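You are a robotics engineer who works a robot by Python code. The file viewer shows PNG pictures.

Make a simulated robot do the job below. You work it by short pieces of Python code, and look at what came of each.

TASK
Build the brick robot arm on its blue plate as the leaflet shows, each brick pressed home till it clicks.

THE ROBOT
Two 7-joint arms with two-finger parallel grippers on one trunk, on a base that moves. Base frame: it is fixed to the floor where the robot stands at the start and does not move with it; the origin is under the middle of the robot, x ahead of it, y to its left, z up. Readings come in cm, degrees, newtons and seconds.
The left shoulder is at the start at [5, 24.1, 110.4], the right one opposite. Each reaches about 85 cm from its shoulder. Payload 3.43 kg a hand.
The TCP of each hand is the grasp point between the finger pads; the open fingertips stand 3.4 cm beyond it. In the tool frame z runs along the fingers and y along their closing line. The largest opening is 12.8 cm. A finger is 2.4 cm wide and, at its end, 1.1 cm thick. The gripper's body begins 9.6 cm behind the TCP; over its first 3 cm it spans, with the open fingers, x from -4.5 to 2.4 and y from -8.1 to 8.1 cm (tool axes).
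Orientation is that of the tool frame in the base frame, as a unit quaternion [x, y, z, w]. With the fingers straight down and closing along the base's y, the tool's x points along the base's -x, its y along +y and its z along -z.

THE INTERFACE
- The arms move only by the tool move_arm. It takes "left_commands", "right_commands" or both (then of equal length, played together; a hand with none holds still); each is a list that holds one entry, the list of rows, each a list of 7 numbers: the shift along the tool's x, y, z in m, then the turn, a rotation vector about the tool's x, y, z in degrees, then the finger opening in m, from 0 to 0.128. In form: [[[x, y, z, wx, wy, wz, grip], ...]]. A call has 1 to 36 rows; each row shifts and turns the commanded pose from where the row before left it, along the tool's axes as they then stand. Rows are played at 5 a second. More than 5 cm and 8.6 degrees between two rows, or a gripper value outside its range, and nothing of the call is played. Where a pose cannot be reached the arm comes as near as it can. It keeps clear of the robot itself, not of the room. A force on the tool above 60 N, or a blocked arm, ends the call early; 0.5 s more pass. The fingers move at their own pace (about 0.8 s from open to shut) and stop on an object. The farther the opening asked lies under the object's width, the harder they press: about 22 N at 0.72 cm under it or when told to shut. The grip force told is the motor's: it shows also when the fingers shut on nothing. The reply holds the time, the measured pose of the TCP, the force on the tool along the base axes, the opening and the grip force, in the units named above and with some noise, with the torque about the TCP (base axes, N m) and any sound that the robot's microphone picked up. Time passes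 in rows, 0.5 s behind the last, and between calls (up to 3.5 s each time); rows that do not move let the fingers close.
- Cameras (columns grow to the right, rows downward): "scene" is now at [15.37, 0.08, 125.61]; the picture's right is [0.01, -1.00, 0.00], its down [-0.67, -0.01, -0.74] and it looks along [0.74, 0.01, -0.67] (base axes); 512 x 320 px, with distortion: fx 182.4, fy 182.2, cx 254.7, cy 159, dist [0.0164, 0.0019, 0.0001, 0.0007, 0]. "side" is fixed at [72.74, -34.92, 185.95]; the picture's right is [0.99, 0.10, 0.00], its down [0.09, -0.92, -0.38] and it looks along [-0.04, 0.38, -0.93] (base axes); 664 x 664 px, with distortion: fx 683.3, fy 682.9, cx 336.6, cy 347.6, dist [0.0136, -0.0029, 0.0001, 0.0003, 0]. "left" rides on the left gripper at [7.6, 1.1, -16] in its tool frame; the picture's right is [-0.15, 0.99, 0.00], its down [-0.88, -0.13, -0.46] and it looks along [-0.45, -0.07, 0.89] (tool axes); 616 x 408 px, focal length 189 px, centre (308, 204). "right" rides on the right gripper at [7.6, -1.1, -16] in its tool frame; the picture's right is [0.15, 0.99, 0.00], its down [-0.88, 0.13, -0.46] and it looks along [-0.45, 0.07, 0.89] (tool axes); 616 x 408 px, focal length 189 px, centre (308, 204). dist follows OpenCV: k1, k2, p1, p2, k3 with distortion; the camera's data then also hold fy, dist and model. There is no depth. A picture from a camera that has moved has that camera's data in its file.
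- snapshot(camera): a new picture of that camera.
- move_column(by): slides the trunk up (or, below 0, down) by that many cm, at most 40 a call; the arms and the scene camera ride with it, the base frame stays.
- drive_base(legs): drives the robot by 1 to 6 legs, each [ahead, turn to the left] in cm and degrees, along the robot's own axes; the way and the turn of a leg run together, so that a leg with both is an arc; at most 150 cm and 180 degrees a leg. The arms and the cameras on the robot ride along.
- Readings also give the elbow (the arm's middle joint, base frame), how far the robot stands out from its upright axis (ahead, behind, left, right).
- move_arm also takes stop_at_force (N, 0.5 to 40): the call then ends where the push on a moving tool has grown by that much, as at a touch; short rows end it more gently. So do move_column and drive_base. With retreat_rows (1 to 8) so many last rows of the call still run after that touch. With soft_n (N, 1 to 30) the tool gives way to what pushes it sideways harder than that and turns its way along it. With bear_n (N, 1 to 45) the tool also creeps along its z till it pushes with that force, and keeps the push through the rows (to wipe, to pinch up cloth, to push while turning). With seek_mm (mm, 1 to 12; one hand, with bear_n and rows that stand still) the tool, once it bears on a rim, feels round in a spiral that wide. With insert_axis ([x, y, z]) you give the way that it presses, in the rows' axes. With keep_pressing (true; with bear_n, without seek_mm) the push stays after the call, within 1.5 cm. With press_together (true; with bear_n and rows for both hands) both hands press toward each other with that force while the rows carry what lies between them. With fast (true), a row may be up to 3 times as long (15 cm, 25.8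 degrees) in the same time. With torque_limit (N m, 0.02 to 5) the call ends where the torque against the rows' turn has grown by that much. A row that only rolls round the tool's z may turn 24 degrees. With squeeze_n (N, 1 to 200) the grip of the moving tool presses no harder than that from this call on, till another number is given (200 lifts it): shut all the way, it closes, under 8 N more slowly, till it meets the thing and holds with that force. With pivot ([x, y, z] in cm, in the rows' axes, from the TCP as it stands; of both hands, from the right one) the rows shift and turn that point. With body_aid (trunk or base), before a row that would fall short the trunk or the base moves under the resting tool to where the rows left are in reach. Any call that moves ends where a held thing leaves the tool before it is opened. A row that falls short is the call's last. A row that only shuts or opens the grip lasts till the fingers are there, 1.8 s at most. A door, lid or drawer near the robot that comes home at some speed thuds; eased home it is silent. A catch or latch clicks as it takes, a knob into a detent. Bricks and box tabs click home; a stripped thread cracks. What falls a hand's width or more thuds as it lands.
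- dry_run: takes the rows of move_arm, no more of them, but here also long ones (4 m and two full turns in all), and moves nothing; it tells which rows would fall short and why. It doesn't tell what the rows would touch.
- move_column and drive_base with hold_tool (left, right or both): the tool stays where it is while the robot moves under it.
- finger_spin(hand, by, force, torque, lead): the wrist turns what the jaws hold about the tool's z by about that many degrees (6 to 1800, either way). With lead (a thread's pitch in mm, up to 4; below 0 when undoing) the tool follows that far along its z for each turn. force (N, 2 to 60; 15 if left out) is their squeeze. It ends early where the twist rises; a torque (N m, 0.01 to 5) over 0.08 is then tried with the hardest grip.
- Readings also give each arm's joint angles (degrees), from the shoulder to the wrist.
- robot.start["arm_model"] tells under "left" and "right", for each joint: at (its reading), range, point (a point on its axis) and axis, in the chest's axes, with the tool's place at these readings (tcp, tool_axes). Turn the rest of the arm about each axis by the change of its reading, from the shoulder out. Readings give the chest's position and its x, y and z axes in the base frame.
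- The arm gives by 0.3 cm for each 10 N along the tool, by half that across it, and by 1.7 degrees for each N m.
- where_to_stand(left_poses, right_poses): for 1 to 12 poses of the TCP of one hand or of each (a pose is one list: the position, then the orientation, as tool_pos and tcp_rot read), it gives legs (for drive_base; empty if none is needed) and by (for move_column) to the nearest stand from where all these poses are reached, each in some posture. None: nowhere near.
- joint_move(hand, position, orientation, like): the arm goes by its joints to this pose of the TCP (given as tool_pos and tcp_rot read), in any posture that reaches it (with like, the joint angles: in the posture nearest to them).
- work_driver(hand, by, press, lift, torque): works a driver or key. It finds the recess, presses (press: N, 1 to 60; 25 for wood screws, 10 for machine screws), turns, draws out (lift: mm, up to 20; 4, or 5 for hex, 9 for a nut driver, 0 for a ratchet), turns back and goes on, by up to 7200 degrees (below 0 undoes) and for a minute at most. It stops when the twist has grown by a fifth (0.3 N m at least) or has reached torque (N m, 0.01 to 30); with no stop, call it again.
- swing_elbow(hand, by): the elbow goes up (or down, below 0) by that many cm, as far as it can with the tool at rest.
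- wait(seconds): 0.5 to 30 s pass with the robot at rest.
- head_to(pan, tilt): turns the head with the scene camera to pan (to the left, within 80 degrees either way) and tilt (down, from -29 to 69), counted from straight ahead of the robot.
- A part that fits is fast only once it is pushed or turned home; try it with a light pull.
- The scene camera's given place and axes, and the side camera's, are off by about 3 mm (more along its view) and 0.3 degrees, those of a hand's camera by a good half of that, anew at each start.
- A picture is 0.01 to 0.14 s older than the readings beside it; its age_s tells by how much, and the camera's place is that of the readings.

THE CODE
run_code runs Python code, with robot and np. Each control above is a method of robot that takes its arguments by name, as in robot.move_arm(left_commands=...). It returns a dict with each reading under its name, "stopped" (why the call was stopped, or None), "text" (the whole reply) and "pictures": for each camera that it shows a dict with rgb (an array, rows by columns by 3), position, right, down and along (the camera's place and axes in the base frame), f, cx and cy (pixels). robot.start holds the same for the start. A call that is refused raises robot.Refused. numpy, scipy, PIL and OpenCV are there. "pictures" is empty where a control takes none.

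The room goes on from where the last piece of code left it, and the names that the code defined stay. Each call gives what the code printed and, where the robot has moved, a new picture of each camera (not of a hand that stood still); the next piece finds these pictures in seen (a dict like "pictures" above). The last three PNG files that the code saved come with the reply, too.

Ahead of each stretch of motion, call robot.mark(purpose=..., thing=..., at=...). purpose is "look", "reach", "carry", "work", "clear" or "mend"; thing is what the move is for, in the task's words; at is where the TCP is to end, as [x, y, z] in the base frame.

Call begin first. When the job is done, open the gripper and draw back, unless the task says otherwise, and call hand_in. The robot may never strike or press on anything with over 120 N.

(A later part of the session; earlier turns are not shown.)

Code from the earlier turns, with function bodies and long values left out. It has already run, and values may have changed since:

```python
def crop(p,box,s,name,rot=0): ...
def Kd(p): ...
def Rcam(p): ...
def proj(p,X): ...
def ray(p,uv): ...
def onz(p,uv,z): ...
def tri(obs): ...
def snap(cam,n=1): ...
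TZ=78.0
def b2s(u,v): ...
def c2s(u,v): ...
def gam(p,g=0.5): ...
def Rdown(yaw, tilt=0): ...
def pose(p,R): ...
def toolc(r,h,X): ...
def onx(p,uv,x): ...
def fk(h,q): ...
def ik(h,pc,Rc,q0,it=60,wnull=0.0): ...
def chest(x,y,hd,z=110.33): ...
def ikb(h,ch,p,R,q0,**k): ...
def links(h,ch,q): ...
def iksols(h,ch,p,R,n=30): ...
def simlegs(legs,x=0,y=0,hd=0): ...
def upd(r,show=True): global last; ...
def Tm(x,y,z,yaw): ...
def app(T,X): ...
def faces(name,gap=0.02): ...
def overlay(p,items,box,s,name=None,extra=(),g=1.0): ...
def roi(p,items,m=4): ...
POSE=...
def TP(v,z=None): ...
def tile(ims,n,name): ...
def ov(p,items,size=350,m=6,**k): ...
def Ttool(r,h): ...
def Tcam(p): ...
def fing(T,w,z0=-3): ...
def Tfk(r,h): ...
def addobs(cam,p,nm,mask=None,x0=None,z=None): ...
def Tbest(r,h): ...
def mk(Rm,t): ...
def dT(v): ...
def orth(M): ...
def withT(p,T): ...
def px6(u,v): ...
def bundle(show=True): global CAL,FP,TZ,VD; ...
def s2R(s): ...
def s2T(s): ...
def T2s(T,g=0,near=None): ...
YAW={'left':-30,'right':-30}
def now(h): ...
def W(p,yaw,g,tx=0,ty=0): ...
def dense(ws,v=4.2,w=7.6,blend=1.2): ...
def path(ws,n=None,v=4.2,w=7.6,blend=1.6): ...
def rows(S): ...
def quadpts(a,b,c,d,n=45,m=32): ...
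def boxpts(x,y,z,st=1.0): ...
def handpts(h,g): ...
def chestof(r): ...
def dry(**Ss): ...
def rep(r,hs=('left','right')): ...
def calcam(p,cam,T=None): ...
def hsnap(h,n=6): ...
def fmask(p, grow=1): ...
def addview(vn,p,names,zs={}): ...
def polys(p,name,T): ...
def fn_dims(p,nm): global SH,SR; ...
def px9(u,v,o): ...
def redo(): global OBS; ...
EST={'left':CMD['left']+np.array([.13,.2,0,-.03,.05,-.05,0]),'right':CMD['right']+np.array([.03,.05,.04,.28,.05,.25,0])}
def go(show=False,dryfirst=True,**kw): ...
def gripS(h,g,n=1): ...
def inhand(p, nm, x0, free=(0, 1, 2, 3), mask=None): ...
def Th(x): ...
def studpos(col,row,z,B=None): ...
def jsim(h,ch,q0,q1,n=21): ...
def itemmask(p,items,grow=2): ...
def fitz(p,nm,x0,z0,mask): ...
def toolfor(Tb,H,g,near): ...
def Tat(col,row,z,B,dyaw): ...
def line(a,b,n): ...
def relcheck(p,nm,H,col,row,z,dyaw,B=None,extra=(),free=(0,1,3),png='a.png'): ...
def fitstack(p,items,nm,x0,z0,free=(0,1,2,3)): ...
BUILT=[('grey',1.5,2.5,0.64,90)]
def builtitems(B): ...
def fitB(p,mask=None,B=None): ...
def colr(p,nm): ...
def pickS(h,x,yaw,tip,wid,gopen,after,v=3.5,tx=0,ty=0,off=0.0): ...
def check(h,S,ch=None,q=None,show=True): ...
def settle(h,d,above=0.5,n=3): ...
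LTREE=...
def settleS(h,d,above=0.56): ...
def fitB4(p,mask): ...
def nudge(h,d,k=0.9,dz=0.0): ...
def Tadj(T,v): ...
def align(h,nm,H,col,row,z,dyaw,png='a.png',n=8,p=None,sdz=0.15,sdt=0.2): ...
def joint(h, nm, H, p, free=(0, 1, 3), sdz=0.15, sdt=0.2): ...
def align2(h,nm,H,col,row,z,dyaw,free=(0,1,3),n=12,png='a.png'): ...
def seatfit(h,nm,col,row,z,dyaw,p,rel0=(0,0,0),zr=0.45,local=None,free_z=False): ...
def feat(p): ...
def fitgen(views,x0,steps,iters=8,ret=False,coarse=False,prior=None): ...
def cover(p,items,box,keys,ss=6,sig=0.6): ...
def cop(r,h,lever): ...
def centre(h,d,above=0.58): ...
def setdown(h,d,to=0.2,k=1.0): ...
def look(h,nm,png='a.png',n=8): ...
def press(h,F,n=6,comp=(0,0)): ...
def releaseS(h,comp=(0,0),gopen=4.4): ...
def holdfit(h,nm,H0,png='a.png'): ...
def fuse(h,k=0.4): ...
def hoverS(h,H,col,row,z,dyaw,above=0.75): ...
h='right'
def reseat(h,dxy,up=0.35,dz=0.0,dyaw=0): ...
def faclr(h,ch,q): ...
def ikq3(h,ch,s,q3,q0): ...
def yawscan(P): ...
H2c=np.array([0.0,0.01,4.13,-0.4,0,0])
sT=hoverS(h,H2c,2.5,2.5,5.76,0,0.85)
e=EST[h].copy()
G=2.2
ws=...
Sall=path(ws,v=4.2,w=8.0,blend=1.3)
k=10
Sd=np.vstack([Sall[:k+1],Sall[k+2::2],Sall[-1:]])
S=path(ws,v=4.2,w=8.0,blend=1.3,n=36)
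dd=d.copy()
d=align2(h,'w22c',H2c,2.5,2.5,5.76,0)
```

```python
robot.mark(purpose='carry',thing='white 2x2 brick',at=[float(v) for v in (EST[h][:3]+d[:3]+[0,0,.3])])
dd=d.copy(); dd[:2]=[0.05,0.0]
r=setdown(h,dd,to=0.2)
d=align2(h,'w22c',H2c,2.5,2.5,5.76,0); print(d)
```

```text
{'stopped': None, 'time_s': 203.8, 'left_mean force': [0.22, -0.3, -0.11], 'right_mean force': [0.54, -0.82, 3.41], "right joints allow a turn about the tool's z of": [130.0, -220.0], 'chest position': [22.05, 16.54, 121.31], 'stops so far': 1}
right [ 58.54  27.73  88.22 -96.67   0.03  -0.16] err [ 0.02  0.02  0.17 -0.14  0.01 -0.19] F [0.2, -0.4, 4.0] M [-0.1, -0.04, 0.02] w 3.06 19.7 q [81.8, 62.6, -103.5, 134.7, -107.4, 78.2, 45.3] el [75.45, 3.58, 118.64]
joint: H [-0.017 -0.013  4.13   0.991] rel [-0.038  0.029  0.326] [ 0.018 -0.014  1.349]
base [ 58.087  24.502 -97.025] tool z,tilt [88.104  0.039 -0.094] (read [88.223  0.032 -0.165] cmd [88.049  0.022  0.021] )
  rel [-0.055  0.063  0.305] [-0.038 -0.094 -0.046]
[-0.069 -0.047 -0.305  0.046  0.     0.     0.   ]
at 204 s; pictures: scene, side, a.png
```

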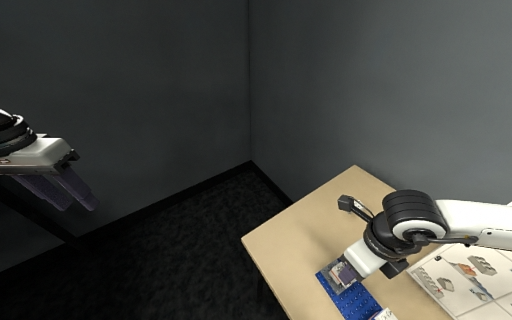

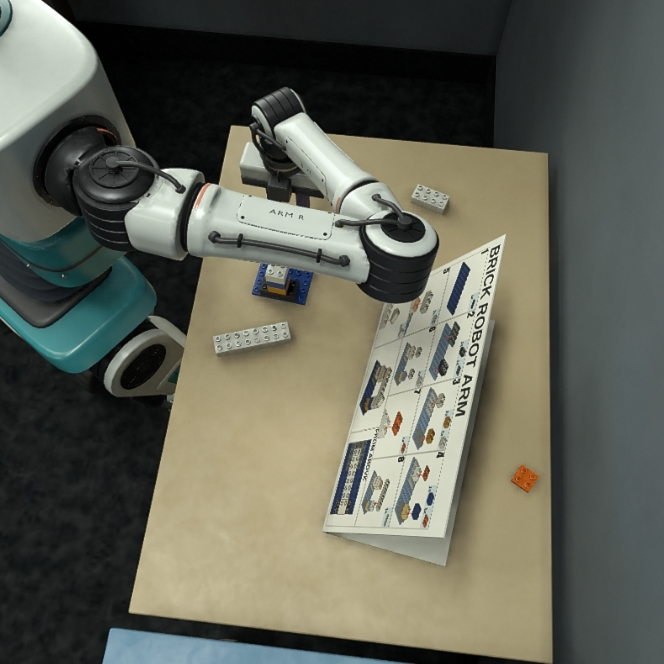

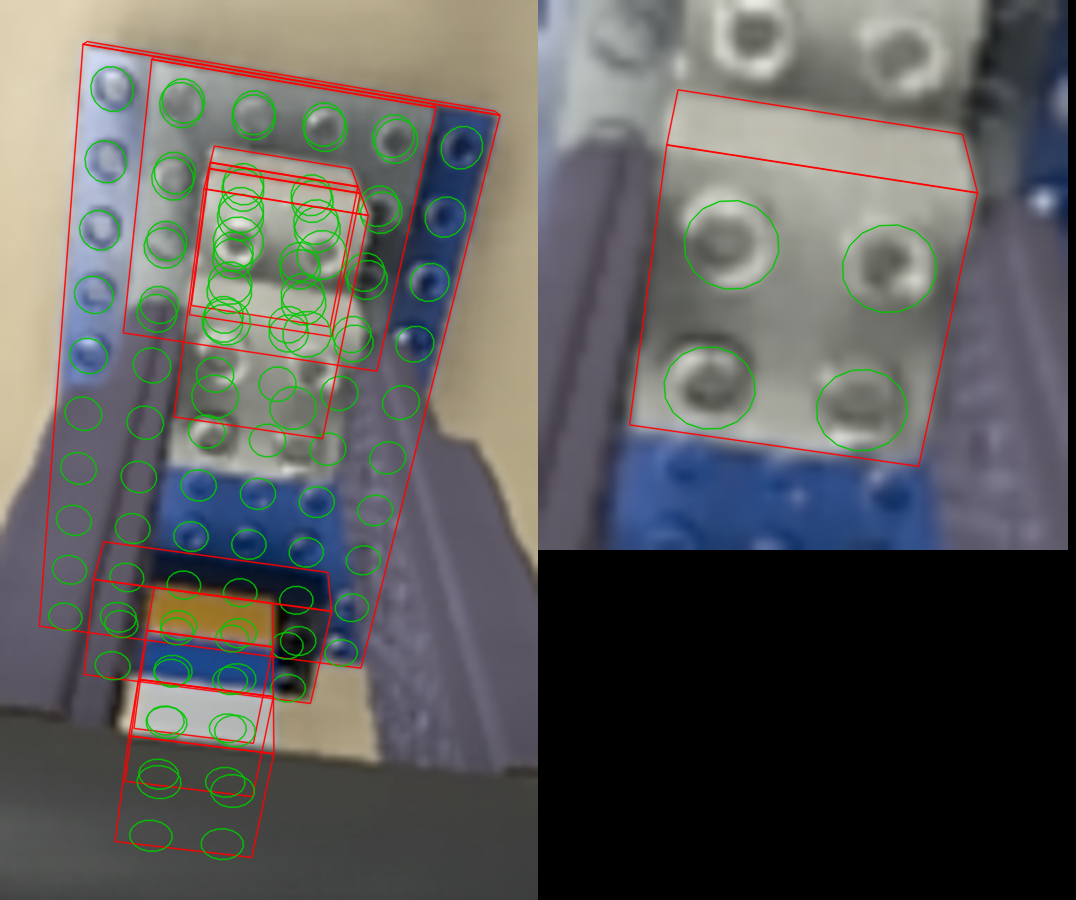

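```python
robot.mark(purpose='work',thing='white 2x2 brick',at=[float(v) for v in (EST[h][:3]-[0,0,0.2])])
z0=now(h)[2]; cN=(0.07,-0.15)
r=press(h,30,6,cN); print('sank',z0-now(h)[2])
d=align2(h,'w22c',H2c,2.5,2.5,5.76,0); print(d)
```

```text
{'stopped': None, 'time_s': 205.2, 'left_mean force': [-0.18, 0.14, 0.17], 'right_mean force': [0.03, -4.13, 26.6], "right joints allow a turn about the tool's z of": [130.0, -220.0], 'chest position': [21.92, 16.39, 121.3], 'heard': 'click', 'stops so far': 1}
right [ 58.48  27.63  87.7  -96.5   -0.06   0.46] err [-0.11  0.08 -0.35  0.03 -0.08  0.44] F [0.8, -4.2, 29.2] M [-0.13, 0.01, -0.03] w 3.11 20.1 q [80.8, 62.8, -103.8, 134.7, -109.1, 77.3, 45.3] el [75.15, 3.5, 118.36]
HEARD click cop [-0.144  0.13 ]
sank 0.5267367820788138
joint: H [-0.092  0.003  4.13   1.292] rel [ 0.08   0.049 -0.203] [0.054 0.243 1.56 ]
base [ 58.068  24.453 -96.774] tool z,tilt [87.591 -0.073  0.14 ] (read [87.697 -0.062  0.461] cmd [86.324  0.022  0.021] )
  rel [-0.018  0.053 -0.208] [ 0.072  0.141 -0.127]
[-0.055 -0.012  0.208  0.127  0.     0.     0.   ]
at 205 s; pictures: scene, right, side, a.png
```

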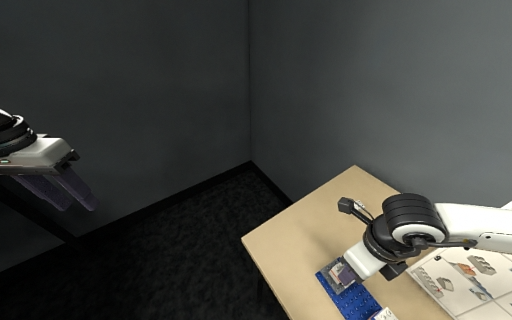

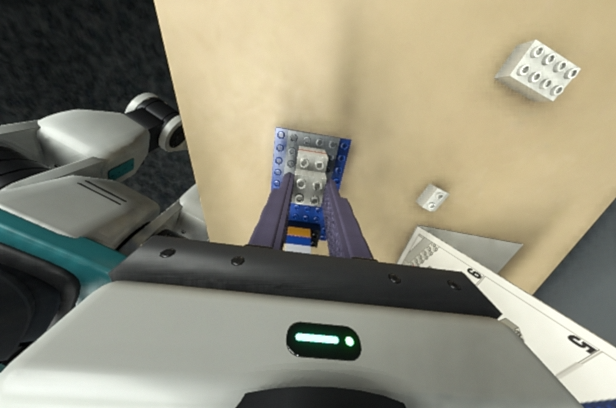

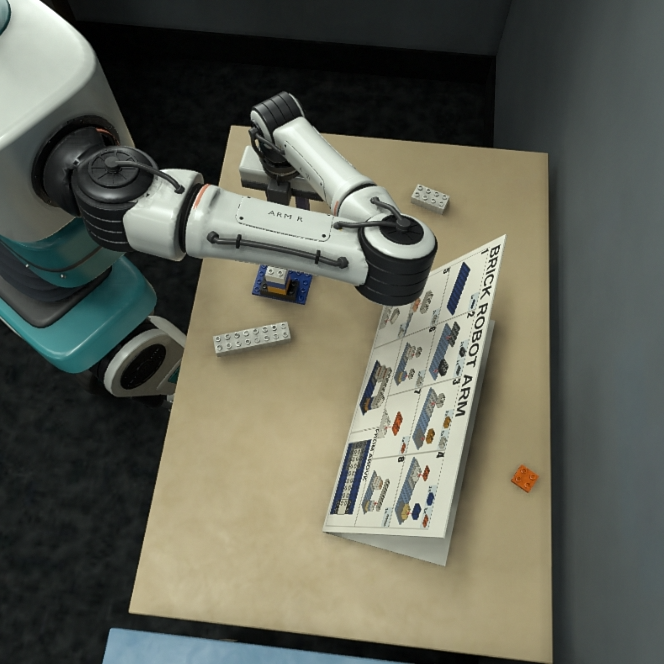

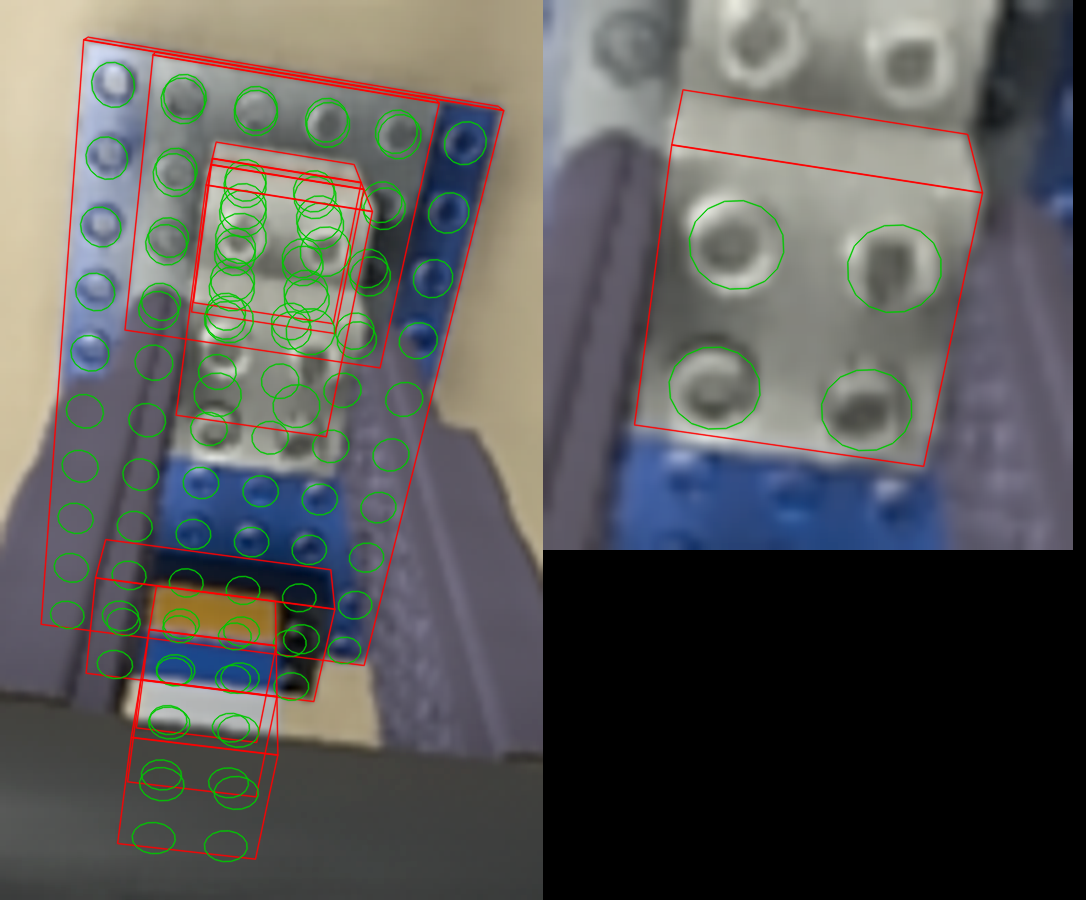

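```python
BUILT.append(('w22c',2.5,2.5,5.76,0))
xb=POSE['orB']
Rl=releaseS(h,cN,4.6); e=Rl[-1]
ws=[e,e+[0.3,0,5,0,0,0,0],W([72,25,104],-80,4.6),W([86,16,111.5],-62,4.6),W([93,3,111.5],-48,4.6),W([98.8,-10,109],-34,4.6),W([99.3,-10.7,100],-31.1,4.6),W([99.7,xb[1],88],-31.1,4.6)]
S=np.vstack([Rl[:-1],path(ws,v=4.0)]); check(h,S)
S2=np.vstack([S,[W([xb[0],xb[1],85],-31.1,4.6),W([xb[0],xb[1],TZ+3.6],-31.1,4.6)]]); q=check(h,S2); r2=dry(right=S2)
```

```text
right rows 30 clr [2.3 1.7 5.  6.2] err 0.13 mg 1 q [  33.   89.  -60.   40.  -70.   73. -147.] el [ 71. -10. 120.]
right rows 32 clr [1.5 1.4 0.2 0.7] err 0.13 mg 1 q [  33.   78.  -61.   26.  -70.   69. -153.] el [ 72.  -7. 115.]
dry: right hand would fall short: row 19, 20, 21, 22, 23, 24 (row 19: joint 1, 3, 6 at its end (1 is at the shoulder); short by 4.1 cm and 4.0 degrees; another posture of the arm reaches the last pose; with body_aid the robot looks for a place from which the rows are in reach)
at 205 s; pictures: scene, side
```

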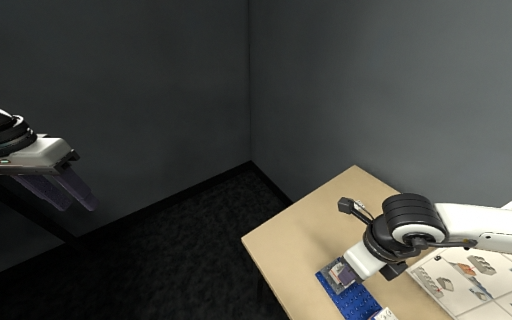

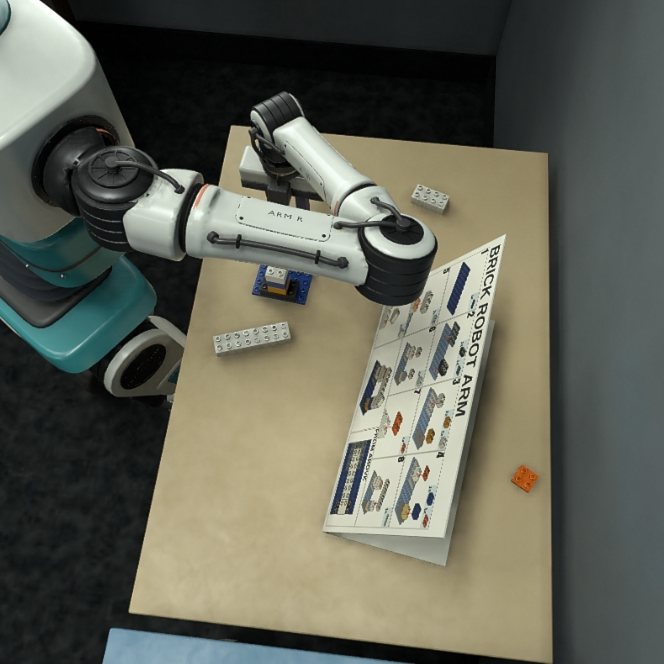

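```python
def trace(h,S,q=None,step=2):
    ch=chestof(last); q=np.array(last[h+'_joint angles']) if q is None else q
    for i,s in enumerate(S):
        q,e_=ikb(h,ch,s[:3],s2R(s),q)
        X=app(s2T(s),handpts(h,s[6]))
        if i%step==0 or i==len(S)-1: print(i,s[:4].round(1),q.round(),links(h,ch,q)[3].round(),'fa %.1f lf %.1f wall %.1f e %.2f'%(faclr(h,ch,q),LTREE.query(X)[0].min(),106.8-X[:,0].max(),e_))
var={}
var['a']=[e,e+[0.3,0.3,5,0,0,0,0],W([73,28,102],-80,4.6),W([88,20,110],-60,4.6),W([96,9,110],-42,4.6),W([99.8,-2,108],-31.1,4.6),W([99.9,-9,102],-31.1,4.6),W([99.9,-10.7,95],-31.1,4.6),W([99.9,xb[1],88],-31.1,4.6)]
var['b']=[e,e+[0.3,0.3,5,0,0,0,0],W([73,28,102],-80,4.6),W([88,20,110],-60,4.6),W([96,9,110],-42,4.6),W([99.8,-1,107],-31.1,4.6),W([99.9,-4,98],-31.1,4.6),W([99.9,-9,91],-31.1,4.6),W([99.9,xb[1],88],-31.1,4.6)]
for k_,ws in var.items():
    S=np.vstack([Rl[:-1],path(ws,v=4.0)]); print(k_)
    S2=np.vstack([S,[W([xb[0],xb[1],85],-31.1,4.6),W([xb[0],xb[1],TZ+3.6],-31.1,4.6)]]); trace(h,S2[5:]); r2=dry(right=S2)
```

```text
a
0 [ 58.5  27.7  88.2 -96.5] [  82.   63. -103.  135. -108.   78.   45.] [ 75.   4. 119.] fa 14.2 lf 16.5 wall 41.5 e 0.01
2 [ 59.2  27.9  91.9 -96. ] [  86.   64. -100.  136. -101.   82.   43.] [ 75.   3. 120.] fa 15.2 lf 17.9 wall 40.9 e 0.00
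4 [ 64.5  28.   96.7 -89.9] [ 93.  70. -96. 130. -91.  87.  24.] [ 75.  -0. 122.] fa 16.5 lf 16.2 wall 35.8 e 0.00
6 [ 71.1  27.9 100.8 -82.2] [ 98.  73. -93. 119. -86.  93.   2.] [ 74.  -2. 123.] fa 17.3 lf 13.7 wall 28.9 e 0.00
8 [ 77.4  25.6 104.4 -74.1] [101.  77. -91. 109. -84.  99. -19.] [ 74.  -4. 123.] fa 17.8 lf 10.4 wall 22.5 e 0.00
10 [ 83.6  22.3 107.7 -65.9] [104.  79. -89.  97. -85. 105. -41.] [ 73.  -5. 123.] fa 18.2 lf 6.6 wall 16.3 e 0.00
12 [ 89.3  18.1 109.9 -57. ] [107.  79. -88.  84. -89. 109. -64.] [ 73.  -5. 124.] fa 18.5 lf 2.8 wall 10.8 e 0.00
14 [ 93.9  11.9 110.  -46.8] [108.  82. -87.  74. -94. 110. -88.] [ 73.  -7. 123.] fa 18.4 lf 1.9 wall 6.5 e 0.00
16 [ 97.3   5.1 109.3 -38.1] [ 109.   85.  -88.   63.  -99.  110. -111.] [ 72.  -8. 123.] fa 17.9 lf 5.5 wall 3.6 e 0.00
18 [ 99.5  -2.  107.5 -31.9] [ 109.   87.  -88.   52. -103.  107. -130.] [ 71.  -9. 123.] fa 17.0 lf 8.8 wall 1.8 e 0.00
20 [ 99.9  -7.8 102.7 -31.1] [ 105.   91.  -92.   47.  -99.  100. -139.] [ 70. -11. 122.] fa 14.8 lf 9.4 wall 1.5 e 0.00
22 [ 99.9 -10.4  95.7 -31.1] [  97.   93. -102.   44.  -87.   87. -143.] [ 70. -11. 121.] fa 11.1 lf 6.5 wall 1.5 e 0.01
24 [ 99.9 -10.8  89.  -31.1] [  88.   89. -115.   40.  -69.   73. -147.] [ 71. -10. 120.] fa 7.0 lf 2.7 wall 1.5 e 0.01
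26 [100.  -10.8  85.  -31.1] [  79.   84. -121.   34.  -53.   67. -152.] [ 72.  -8. 119.] fa 4.4 lf 2.1 wall 1.4 e 0.00
27 [100.  -10.8  81.5 -31.1] [  66.   78. -124.   26.  -37.   64. -158.] [ 73.  -5. 117.] fa 1.6 lf 1.5 wall 1.4 e 0.01
dry: every row is in reach
b
0 [ 58.5  27.7  88.2 -96.5] [  82.   63. -103.  135. -108.   78.   45.] [ 75.   4. 119.] fa 14.2 lf 16.5 wall 41.5 e 0.01
2 [ 59.2  27.9  92.  -96. ] [  86.   64. -100.  136. -100.   82.   42.] [ 75.   3. 120.] fa 15.2 lf 17.9 wall 40.9 e 0.00
4 [ 64.7  28.   96.8 -89.7] [ 93.  70. -96. 130. -91.  87.  23.] [ 75.  -0. 122.] fa 16.6 lf 16.1 wall 35.6 e 0.00
6 [ 71.4  27.9 101.  -81.9] [ 98.  74. -93. 119. -86.  93.   1.] [ 74.  -2. 123.] fa 17.4 lf 13.6 wall 28.7 e 0.00
8 [ 77.8  25.5 104.5 -73.7] [101.  77. -90. 108. -84.  99. -20.] [ 74.  -4. 123.] fa 17.8 lf 10.1 wall 22.1 e 0.00
10 [ 84.   22.1 107.9 -65.3] [104.  79. -89.  96. -85. 105. -43.] [ 73.  -5. 123.] fa 18.2 lf 6.3 wall 15.8 e 0.00
12 [ 89.7  17.6 110.  -56.1] [107.  80. -88.  83. -89. 109. -66.] [ 73.  -5. 124.] fa 18.4 lf 2.7 wall 10.4 e 0.00
14 [ 94.3  11.3 110.  -45.8] [108.  82. -87.  72. -94. 110. -91.] [ 73.  -7. 123.] fa 18.3 lf 2.1 wall 6.2 e 0.00
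16 [ 97.7   4.4 108.6 -37. ] [ 108.   85.  -88.   62.  -99.  109. -113.] [ 72.  -8. 123.] fa 17.6 lf 5.9 wall 3.2 e 0.00
18 [ 99.7  -1.4 105.1 -31.4] [ 106.   88.  -90.   53.  -99.  103. -130.] [ 71.  -9. 122.] fa 16.1 lf 8.6 wall 1.6 e 0.00
20 [ 99.9  -4.3  97.9 -31.1] [  98.   91.  -97.   52.  -90.   90. -133.] [ 70. -11. 121.] fa 12.5 lf 8.1 wall 1.5 e 0.00
22 [ 99.9  -8.6  91.4 -31.1] [  90.   91. -107.   45.  -78.   78. -141.] [ 70. -11. 121.] fa 8.6 lf 2.9 wall 1.5 e 0.01
24 [ 99.9 -10.8  88.  -31.1] [  83.   88. -113.   39.  -66.   72. -148.] [ 71.  -9. 120.] fa 6.4 lf 2.5 wall 1.5 e 0.00
26 [100.  -10.8  81.5 -31.1] [  64.   78. -120.   26.  -39.   64. -157.] [ 73.  -5. 117.] fa 1.5 lf 1.5 wall 1.4 e 0.01
dry: every row is in reach
at 205 s; pictures: scene, side
```

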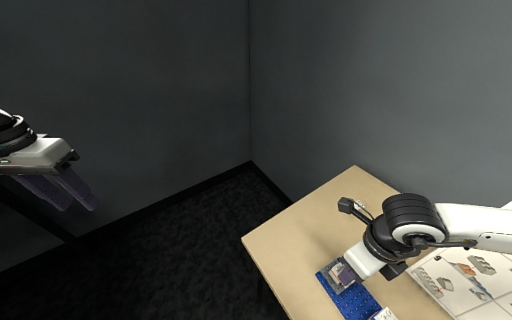

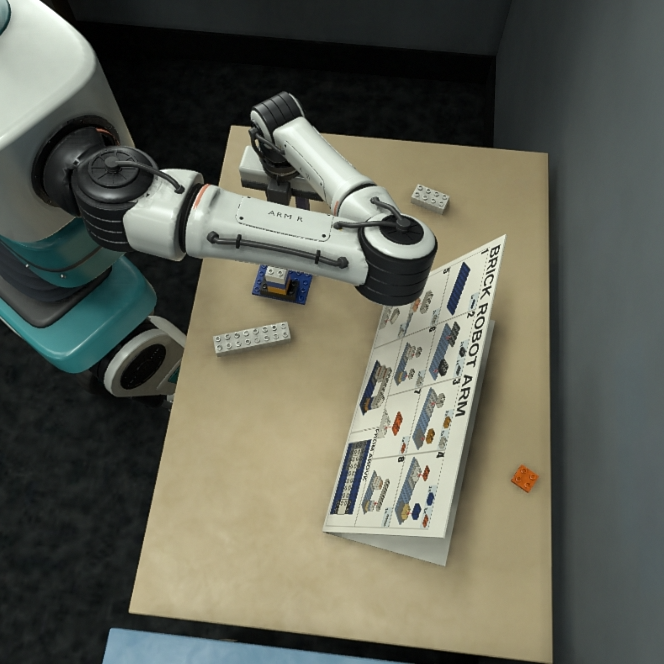

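```python
ws=[e,e+[0.3,0.3,5,0,0,0,0],W([73,28,102],-80,4.6),W([88,20.5,111],-60,4.6),W([96.3,9,111],-42,4.6),W([99.6,-2,108],-31.1,4.6),W([99.7,-9,102],-31.1,4.6),W([99.8,-10.7,95],-31.1,4.6),W([99.85,xb[1],87.5],-31.1,4.6)]
P2=path(ws,v=3.9)
S=np.vstack([Rl[:-1],P2]); check(h,S)
S2=np.vstack([S,[W([xb[0],xb[1],85],-31.1,4.6),W([xb[0],xb[1],TZ+3.6],-31.1,4.6)]]); r2=dry(right=S2)
if r2['text']=='every row is in reach':
    robot.mark(purpose='clear',thing='white 2x2 brick',at=[float(v) for v in e[:3]])
    robot.mark(purpose='reach',thing='orange 2x2 plate behind the leaflet',at=[99.85,float(xb[1]),87.5])
    r=go(right=S); fuse(h)
    print('fa',faclr(h,chestof(last),np.array(last['right_joint angles'])))
    x=look(h,'orB'); print(x)
    trace(h,np.array([W([xb[0],xb[1],z],-31.1,4.6) for z in (87,85,83,81.5)]),step=1)
```

```text
right rows 31 clr [2.4 1.5 5.  6.1] err 0.02 mg 3 q [  86.   88. -119.   38.  -64.   71. -148.] el [ 71.  -9. 120.]
dry: every row is in reach
{'stopped': None, 'time_s': 211.8, "right joints allow a turn about the tool's z of": [320.0, -20.0], 'chest position': [22.1, 16.42, 121.07], 'stops so far': 1}
right [ 99.87 -10.87  87.62 -30.82  -0.27   0.18] err [ 0.02 -0.09  0.12  0.28 -0.27  0.18] F [0.2, -0.8, -0.3] M [0.04, 0.02, -0.02] w 4.59 0.1 q [78.3, 88.7, -107.9, 39.2, -66.1, 71.6, -148.3] el [71.17, -9.73, 119.67]
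fa 6.062785561571003
orB [ 99.961 -10.774 -31.955] prior [ 99.95  -10.774 -31.106] freez [100.013 -10.797 -32.358  77.743]
read-cmd [ 0.01  -0.055]
[ 99.951 -10.718 -32.12 ]
0 [100.  -10.8  87.  -31.1] [  77.   88. -109.   39.  -65.   71. -148.] [ 71.  -9. 120.] fa 5.6 lf 2.4 wall 1.4 e 0.01
1 [100.  -10.8  85.  -31.1] [  73.   85. -112.   36.  -58.   67. -150.] [ 72.  -8. 119.] fa 4.3 lf 2.1 wall 1.4 e 0.01
2 [100.  -10.8  83.  -31.1] [  68.   82. -114.   32.  -51.   65. -153.] [ 72.  -7. 118.] fa 2.8 lf 1.8 wall 1.4 e 0.01
3 [100.  -10.8  81.5 -31.1] [  63.   80. -114.   29.  -45.   64. -156.] [ 73.  -6. 117.] fa 1.5 lf 1.5 wall 1.4 e 0.01
at 212 s; pictures: scene, right, side, a.png
```

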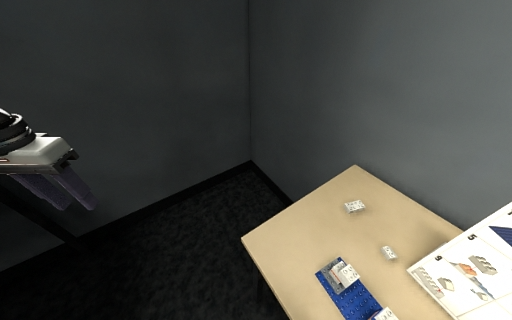

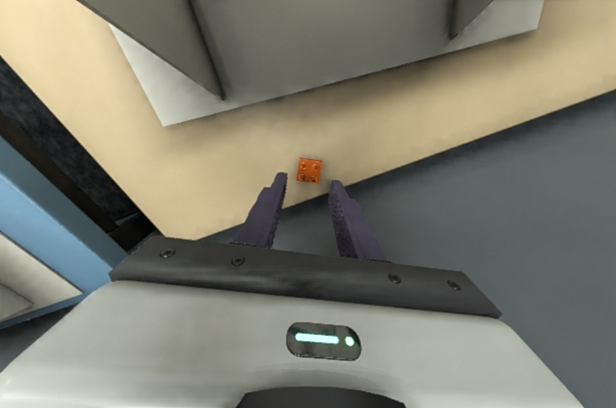

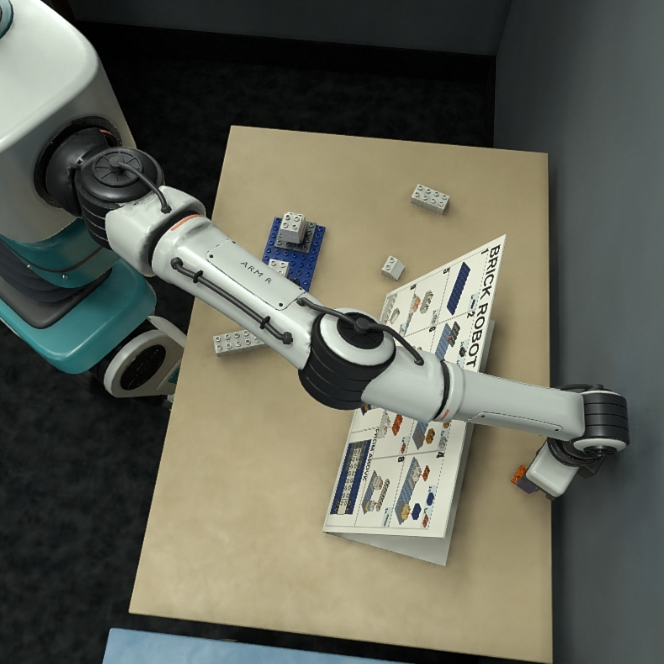

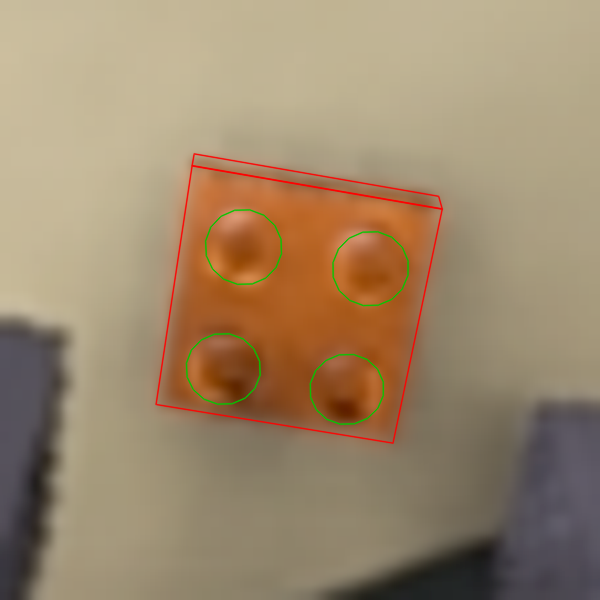

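```python
x[2]=-31.7
S=pickS(h,x,x[2],0.2,3.2,4.6,[]); S=np.vstack([S,S[-1:]]) if False else S
print(S.round(2)); check(h,S)
robot.mark(purpose='reach',thing='orange 2x2 plate behind the leaflet',at=[float(v) for v in S[-1,:3]])
r=go(right=S)
print('fa',faclr(h,chestof(last),np.array(last['right_joint angles'])))
HoB=holdfit(h,'orB',np.array([0,0,3.6,0,0,0.]))
```

```text
[[ 99.86 -10.81  87.55 -30.99  -0.11   0.07   4.6 ]
 [ 99.86 -10.8   87.14 -31.05  -0.1    0.06   4.6 ]
 [ 99.89 -10.78  85.95 -31.24  -0.07   0.05   4.6 ]
 [ 99.92 -10.75  84.52 -31.46  -0.04   0.02   4.6 ]
 [ 99.94 -10.73  83.09 -31.64  -0.01   0.01   4.6 ]
 [ 99.95 -10.72  81.9  -31.7   -0.     0.     4.6 ]
 [ 99.95 -10.72  81.51 -31.7    0.     0.     4.6 ]
 [ 99.95 -10.72  81.51 -31.7    0.     0.     2.2 ]
 [ 99.95 -10.72  81.51 -31.7    0.     0.     2.2 ]]
right rows 8 clr [1.5 1.4 0.2 1.6] err 0.02 mg 17 q [  63.   80. -114.   29.  -45.   64. -155.] el [ 73.  -6. 117.]
{'stopped': None, 'time_s': 214.3, 'left_mean force': [-0.11, 0.32, 0.06], 'right_mean force': [-0.48, -0.17, 0.05], "right joints allow a turn about the tool's z of": [330.0, -10.0], 'chest position': [22.1, 16.42, 121.06], 'stops so far': 1}
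right [ 99.98 -10.72  81.59 -31.73   0.01  -0.02] err [ 0.03 -0.    0.08 -0.03  0.01 -0.02] F [0.0, -0.2, -1.3] M [0.01, -0.02, 0.03] w 3.12 20.9 q [62.0, 79.6, -112.0, 28.2, -45.8, 64.3, -154.8] el [72.76, -6.2, 116.92]
fa 1.5633710983849705
H [ 0.001  0.024  3.6   -0.548  0.     0.   ] freez [0.007 0.018 3.563 0.428 0.    0.   ]
at 214 s; pictures: scene, right, side, a.png
```

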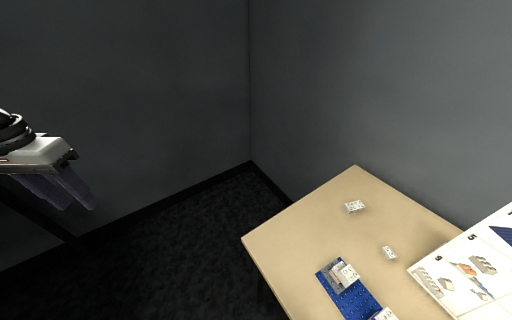

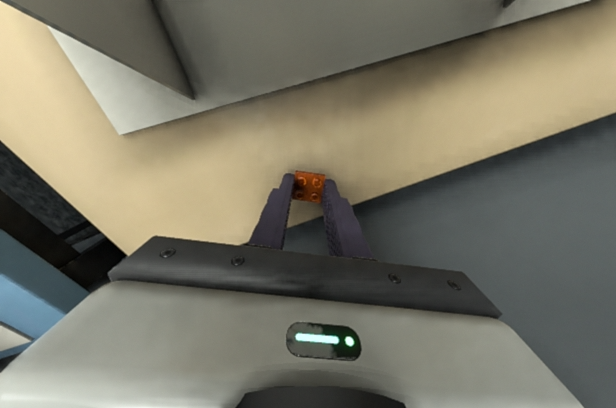

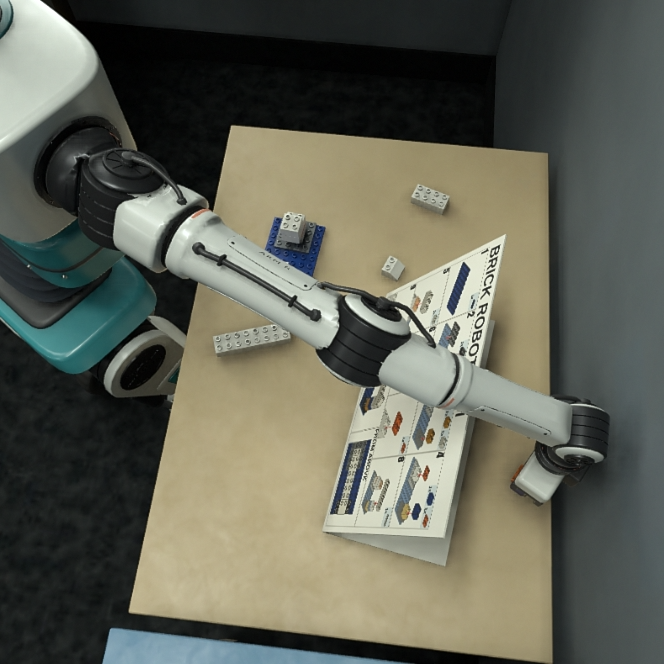

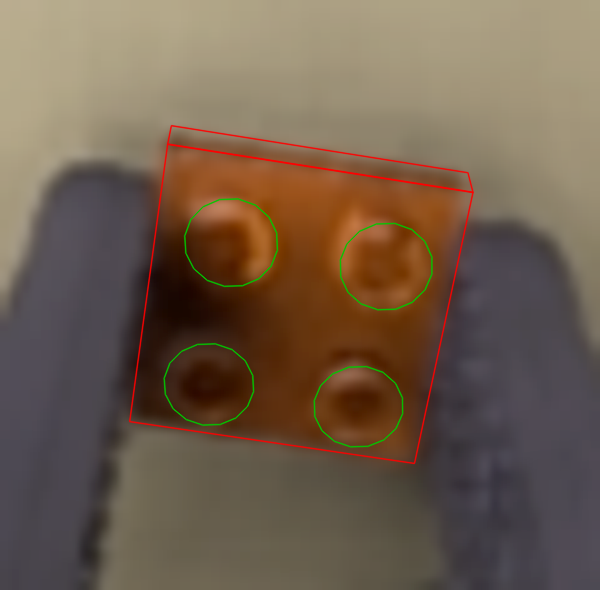

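```python
HoB=np.array([0.0,0.015,3.6,-0.3,0,0])
YAW[h]=-97; sT=hoverS(h,HoB,2.5,2.5,7.68,0,0.8); YAW[h]=EST[h][3]; sT[1]-=0.08; print(sT)
e=EST[h].copy(); G=2.2
ws=[e,W([99.85,-10.72,87.5],-31.5,G),W([99.8,-10.7,95],-31.1,G),W([99.7,-9,102],-31.1,G),W([99.6,-2,108],-31.1,G),W([96.3,9,111.3],-42,G),W([88,20.5,111.3],-60,G),W([73,28,102],-80,G),sT+[0.8,0,3.5,1,0,0,0],sT]
S=path(ws,v=3.7); S=np.vstack([S,S[-1:]]); check(h,S)
robot.mark(purpose='carry',thing='orange 2x2 plate',at=[float(v) for v in sT[:3]])
r=go(right=S); fuse(h)
d=align2(h,'orB',HoB,2.5,2.5,7.68,0); print(d)
```

```text
[ 58.43   27.553  89.989 -96.474   0.      0.      2.2  ]
right rows 29 clr [1.5 1.4 0.2 1.5] err 0.02 mg 1 q [  77.   64.  -94.  137. -105.   84.   45.] el [ 75.   3. 117.]
{'stopped': None, 'time_s': 220.3, "right joints allow a turn about the tool's z of": [130.0, -220.0], 'chest position': [22.01, 16.42, 121.29], 'stops so far': 1}
right [ 58.37  27.69  90.01 -96.31  -0.13   0.01] err [-0.06  0.14  0.02  0.16 -0.13  0.01] F [0.4, 0.2, -0.1] M [0.05, 0.05, -0.02] w 3.12 20.7 q [75.3, 63.6, -92.4, 136.2, -105.9, 84.1, 44.3] el [75.02, 3.36, 117.33]
joint: H [-0.017 -0.026  3.6    1.337] rel [ 0.042 -0.119  0.772] [0.121 0.008 1.917]
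base [ 58.091  24.517 -96.916] tool z,tilt [89.946 -0.099 -0.055] (read [90.012 -0.126  0.014] cmd [89.998 -0.05   0.006] )
  rel [ 0.022 -0.088  0.757] [ 0.099 -0.054  0.302]
[ 0.09   0.011 -0.757 -0.302  0.     0.     0.   ]
at 220 s; pictures: scene, right, side, a.png
```

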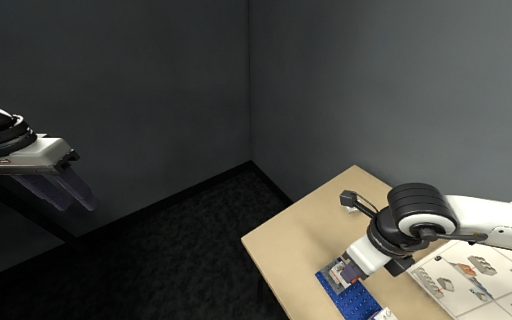

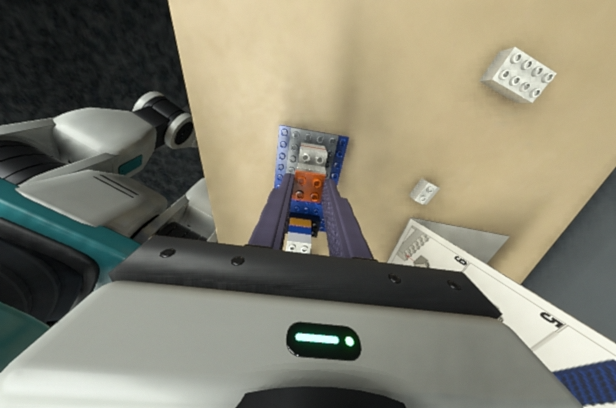

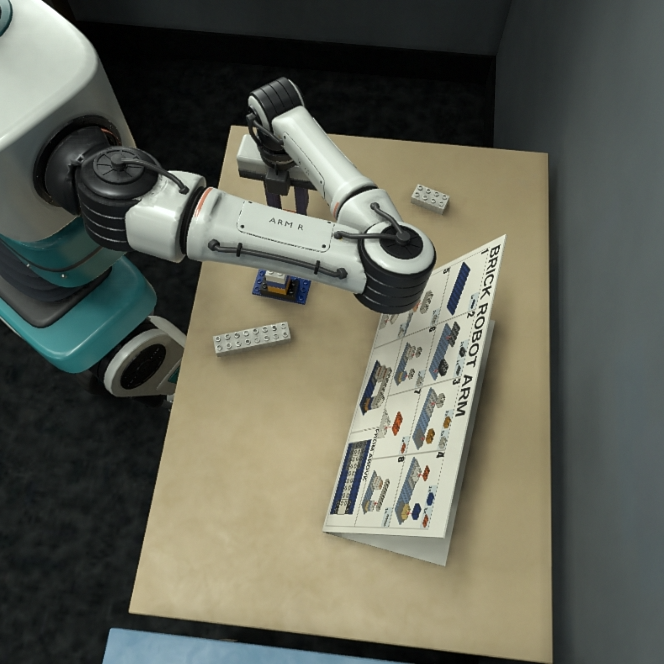

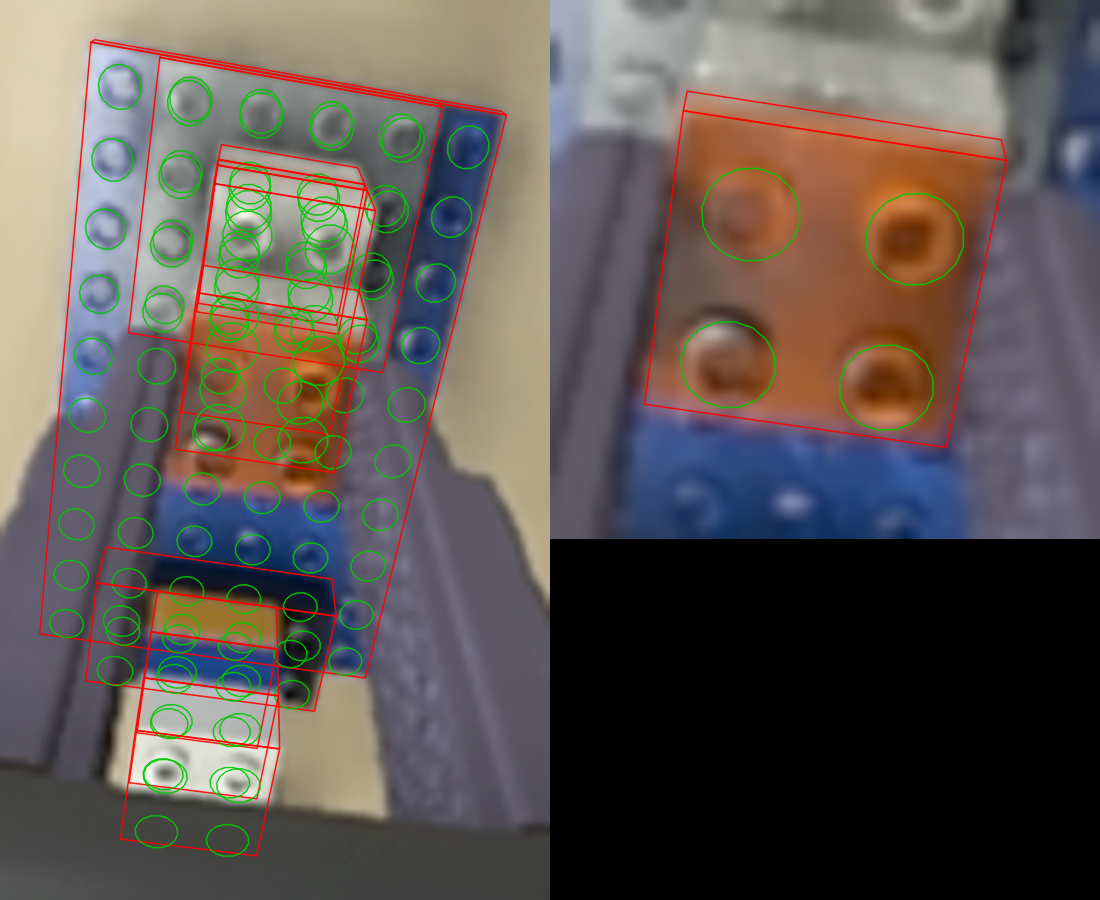

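```python
robot.mark(purpose='carry',thing='orange 2x2 plate',at=[float(v) for v in (EST[h][:3]+d[:3]+[0,0,.3])])
dd=d.copy(); dd[:2]=[0.085,0.04]
r=setdown(h,dd,to=0.2)
d=align2(h,'orB',HoB,2.5,2.5,7.68,0); print(d)
```

```text
{'stopped': None, 'time_s': 221.4, 'left_mean force': [-0.13, 0.05, 0.05], 'right_mean force': [0.0, -0.34, 3.9], "right joints allow a turn about the tool's z of": [130.0, -220.0], 'chest position': [21.98, 16.42, 121.3], 'stops so far': 1}
right [ 58.54  27.74  89.64 -96.43  -0.15   0.02] err [ 0.05  0.09  0.2  -0.02 -0.1   0.01] F [-0.8, -0.2, 4.9] M [-0.02, -0.06, -0.03] w 3.12 20.1 q [74.8, 63.6, -92.6, 135.7, -106.5, 83.7, 43.9] el [75.4, 2.74, 117.26]
joint: H [-0.023 -0.031  3.6    1.751] rel [0.011 0.01  0.373] [0.12  0.011 2.18 ]
base [ 58.127  24.566 -96.803] tool z,tilt [89.533 -0.137 -0.004] (read [89.64  -0.15   0.017] cmd [89.441 -0.05   0.006] )
  rel [0.003 0.062 0.344] [ 0.137 -0.003  0.071]
[-0.061  0.01  -0.344 -0.071  0.     0.     0.   ]
at 221 s; pictures: scene, right, side, a.png
```

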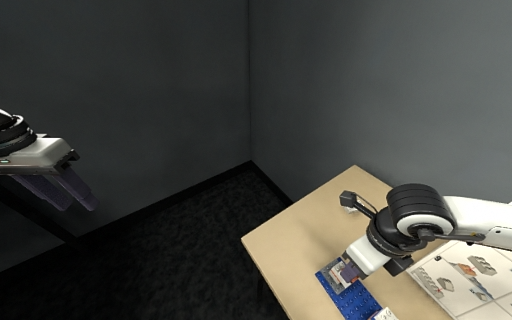

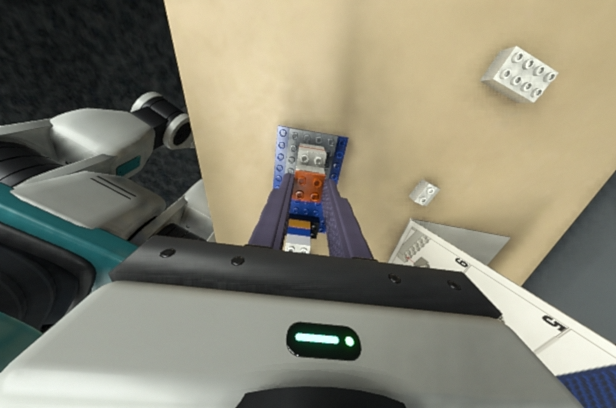

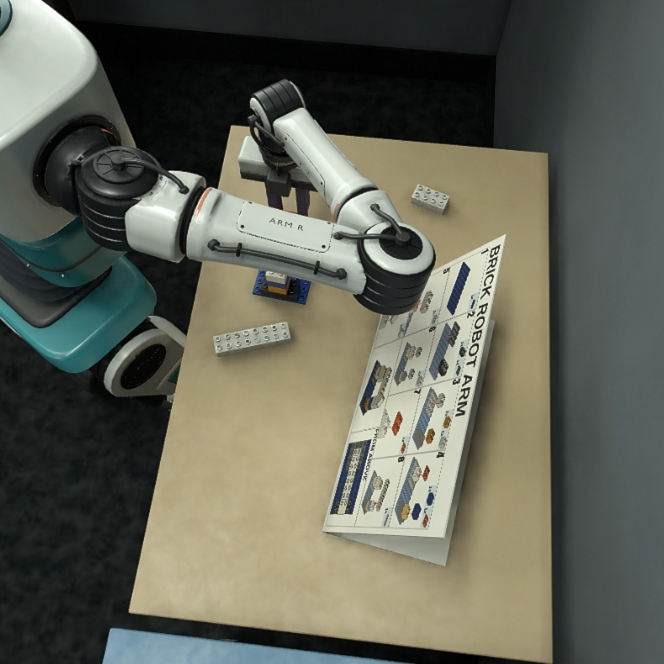

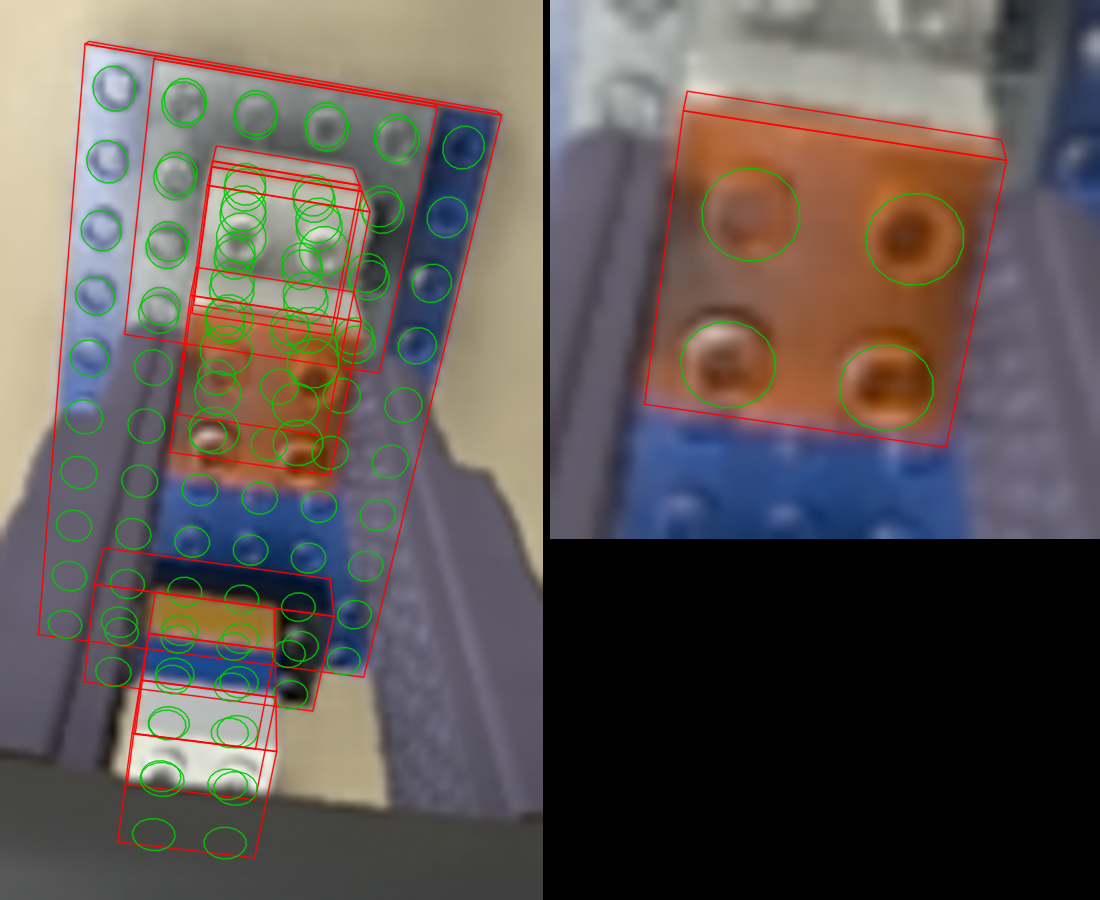

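```python
robot.mark(purpose='work',thing='orange 2x2 plate',at=[float(v) for v in (EST[h][:3]-[0,0,0.2])])
z0=now(h)[2]; cN=(0.06,-0.16)
r=press(h,29,6,cN); print('sank',z0-now(h)[2])
d=align2(h,'orB',HoB,2.5,2.5,7.68,0); print(d)
```

```text
{'stopped': None, 'time_s': 223.0, 'left_mean force': [0.07, -0.28, 0.18], 'right_mean force': [-1.34, -1.46, 28.13], "right joints allow a turn about the tool's z of": [130.0, -220.0], 'chest position': [21.81, 16.47, 121.34], 'heard': 'click', 'stops so far': 1}
right [ 58.55  27.76  89.21 -96.3   -0.22   0.44] err [-0.    0.28 -0.23  0.11 -0.16  0.44] F [-1.2, -1.5, 29.0] M [-0.01, 0.1, -0.02] w 3.12 21.1 q [73.9, 63.9, -92.9, 135.5, -107.8, 82.8, 43.5] el [75.17, 2.81, 116.89]
HEARD click cop [-0.179  0.172]
sank 0.42537395956668433
joint: H [-0.033 -0.016  3.6    1.979] rel [ 0.004  0.027 -0.075] [0.176 0.189 2.536]
base [ 58.127  24.566 -96.858] tool z,tilt [89.121 -0.133  0.204] (read [89.215 -0.215  0.441] cmd [87.852 -0.05   0.006] )
  rel [-0.039  0.06  -0.068] [0.131 0.205 0.263]
[-0.064 -0.031  0.068 -0.263  0.     0.     0.   ]
at 223 s; pictures: scene, right, side, a.png
```

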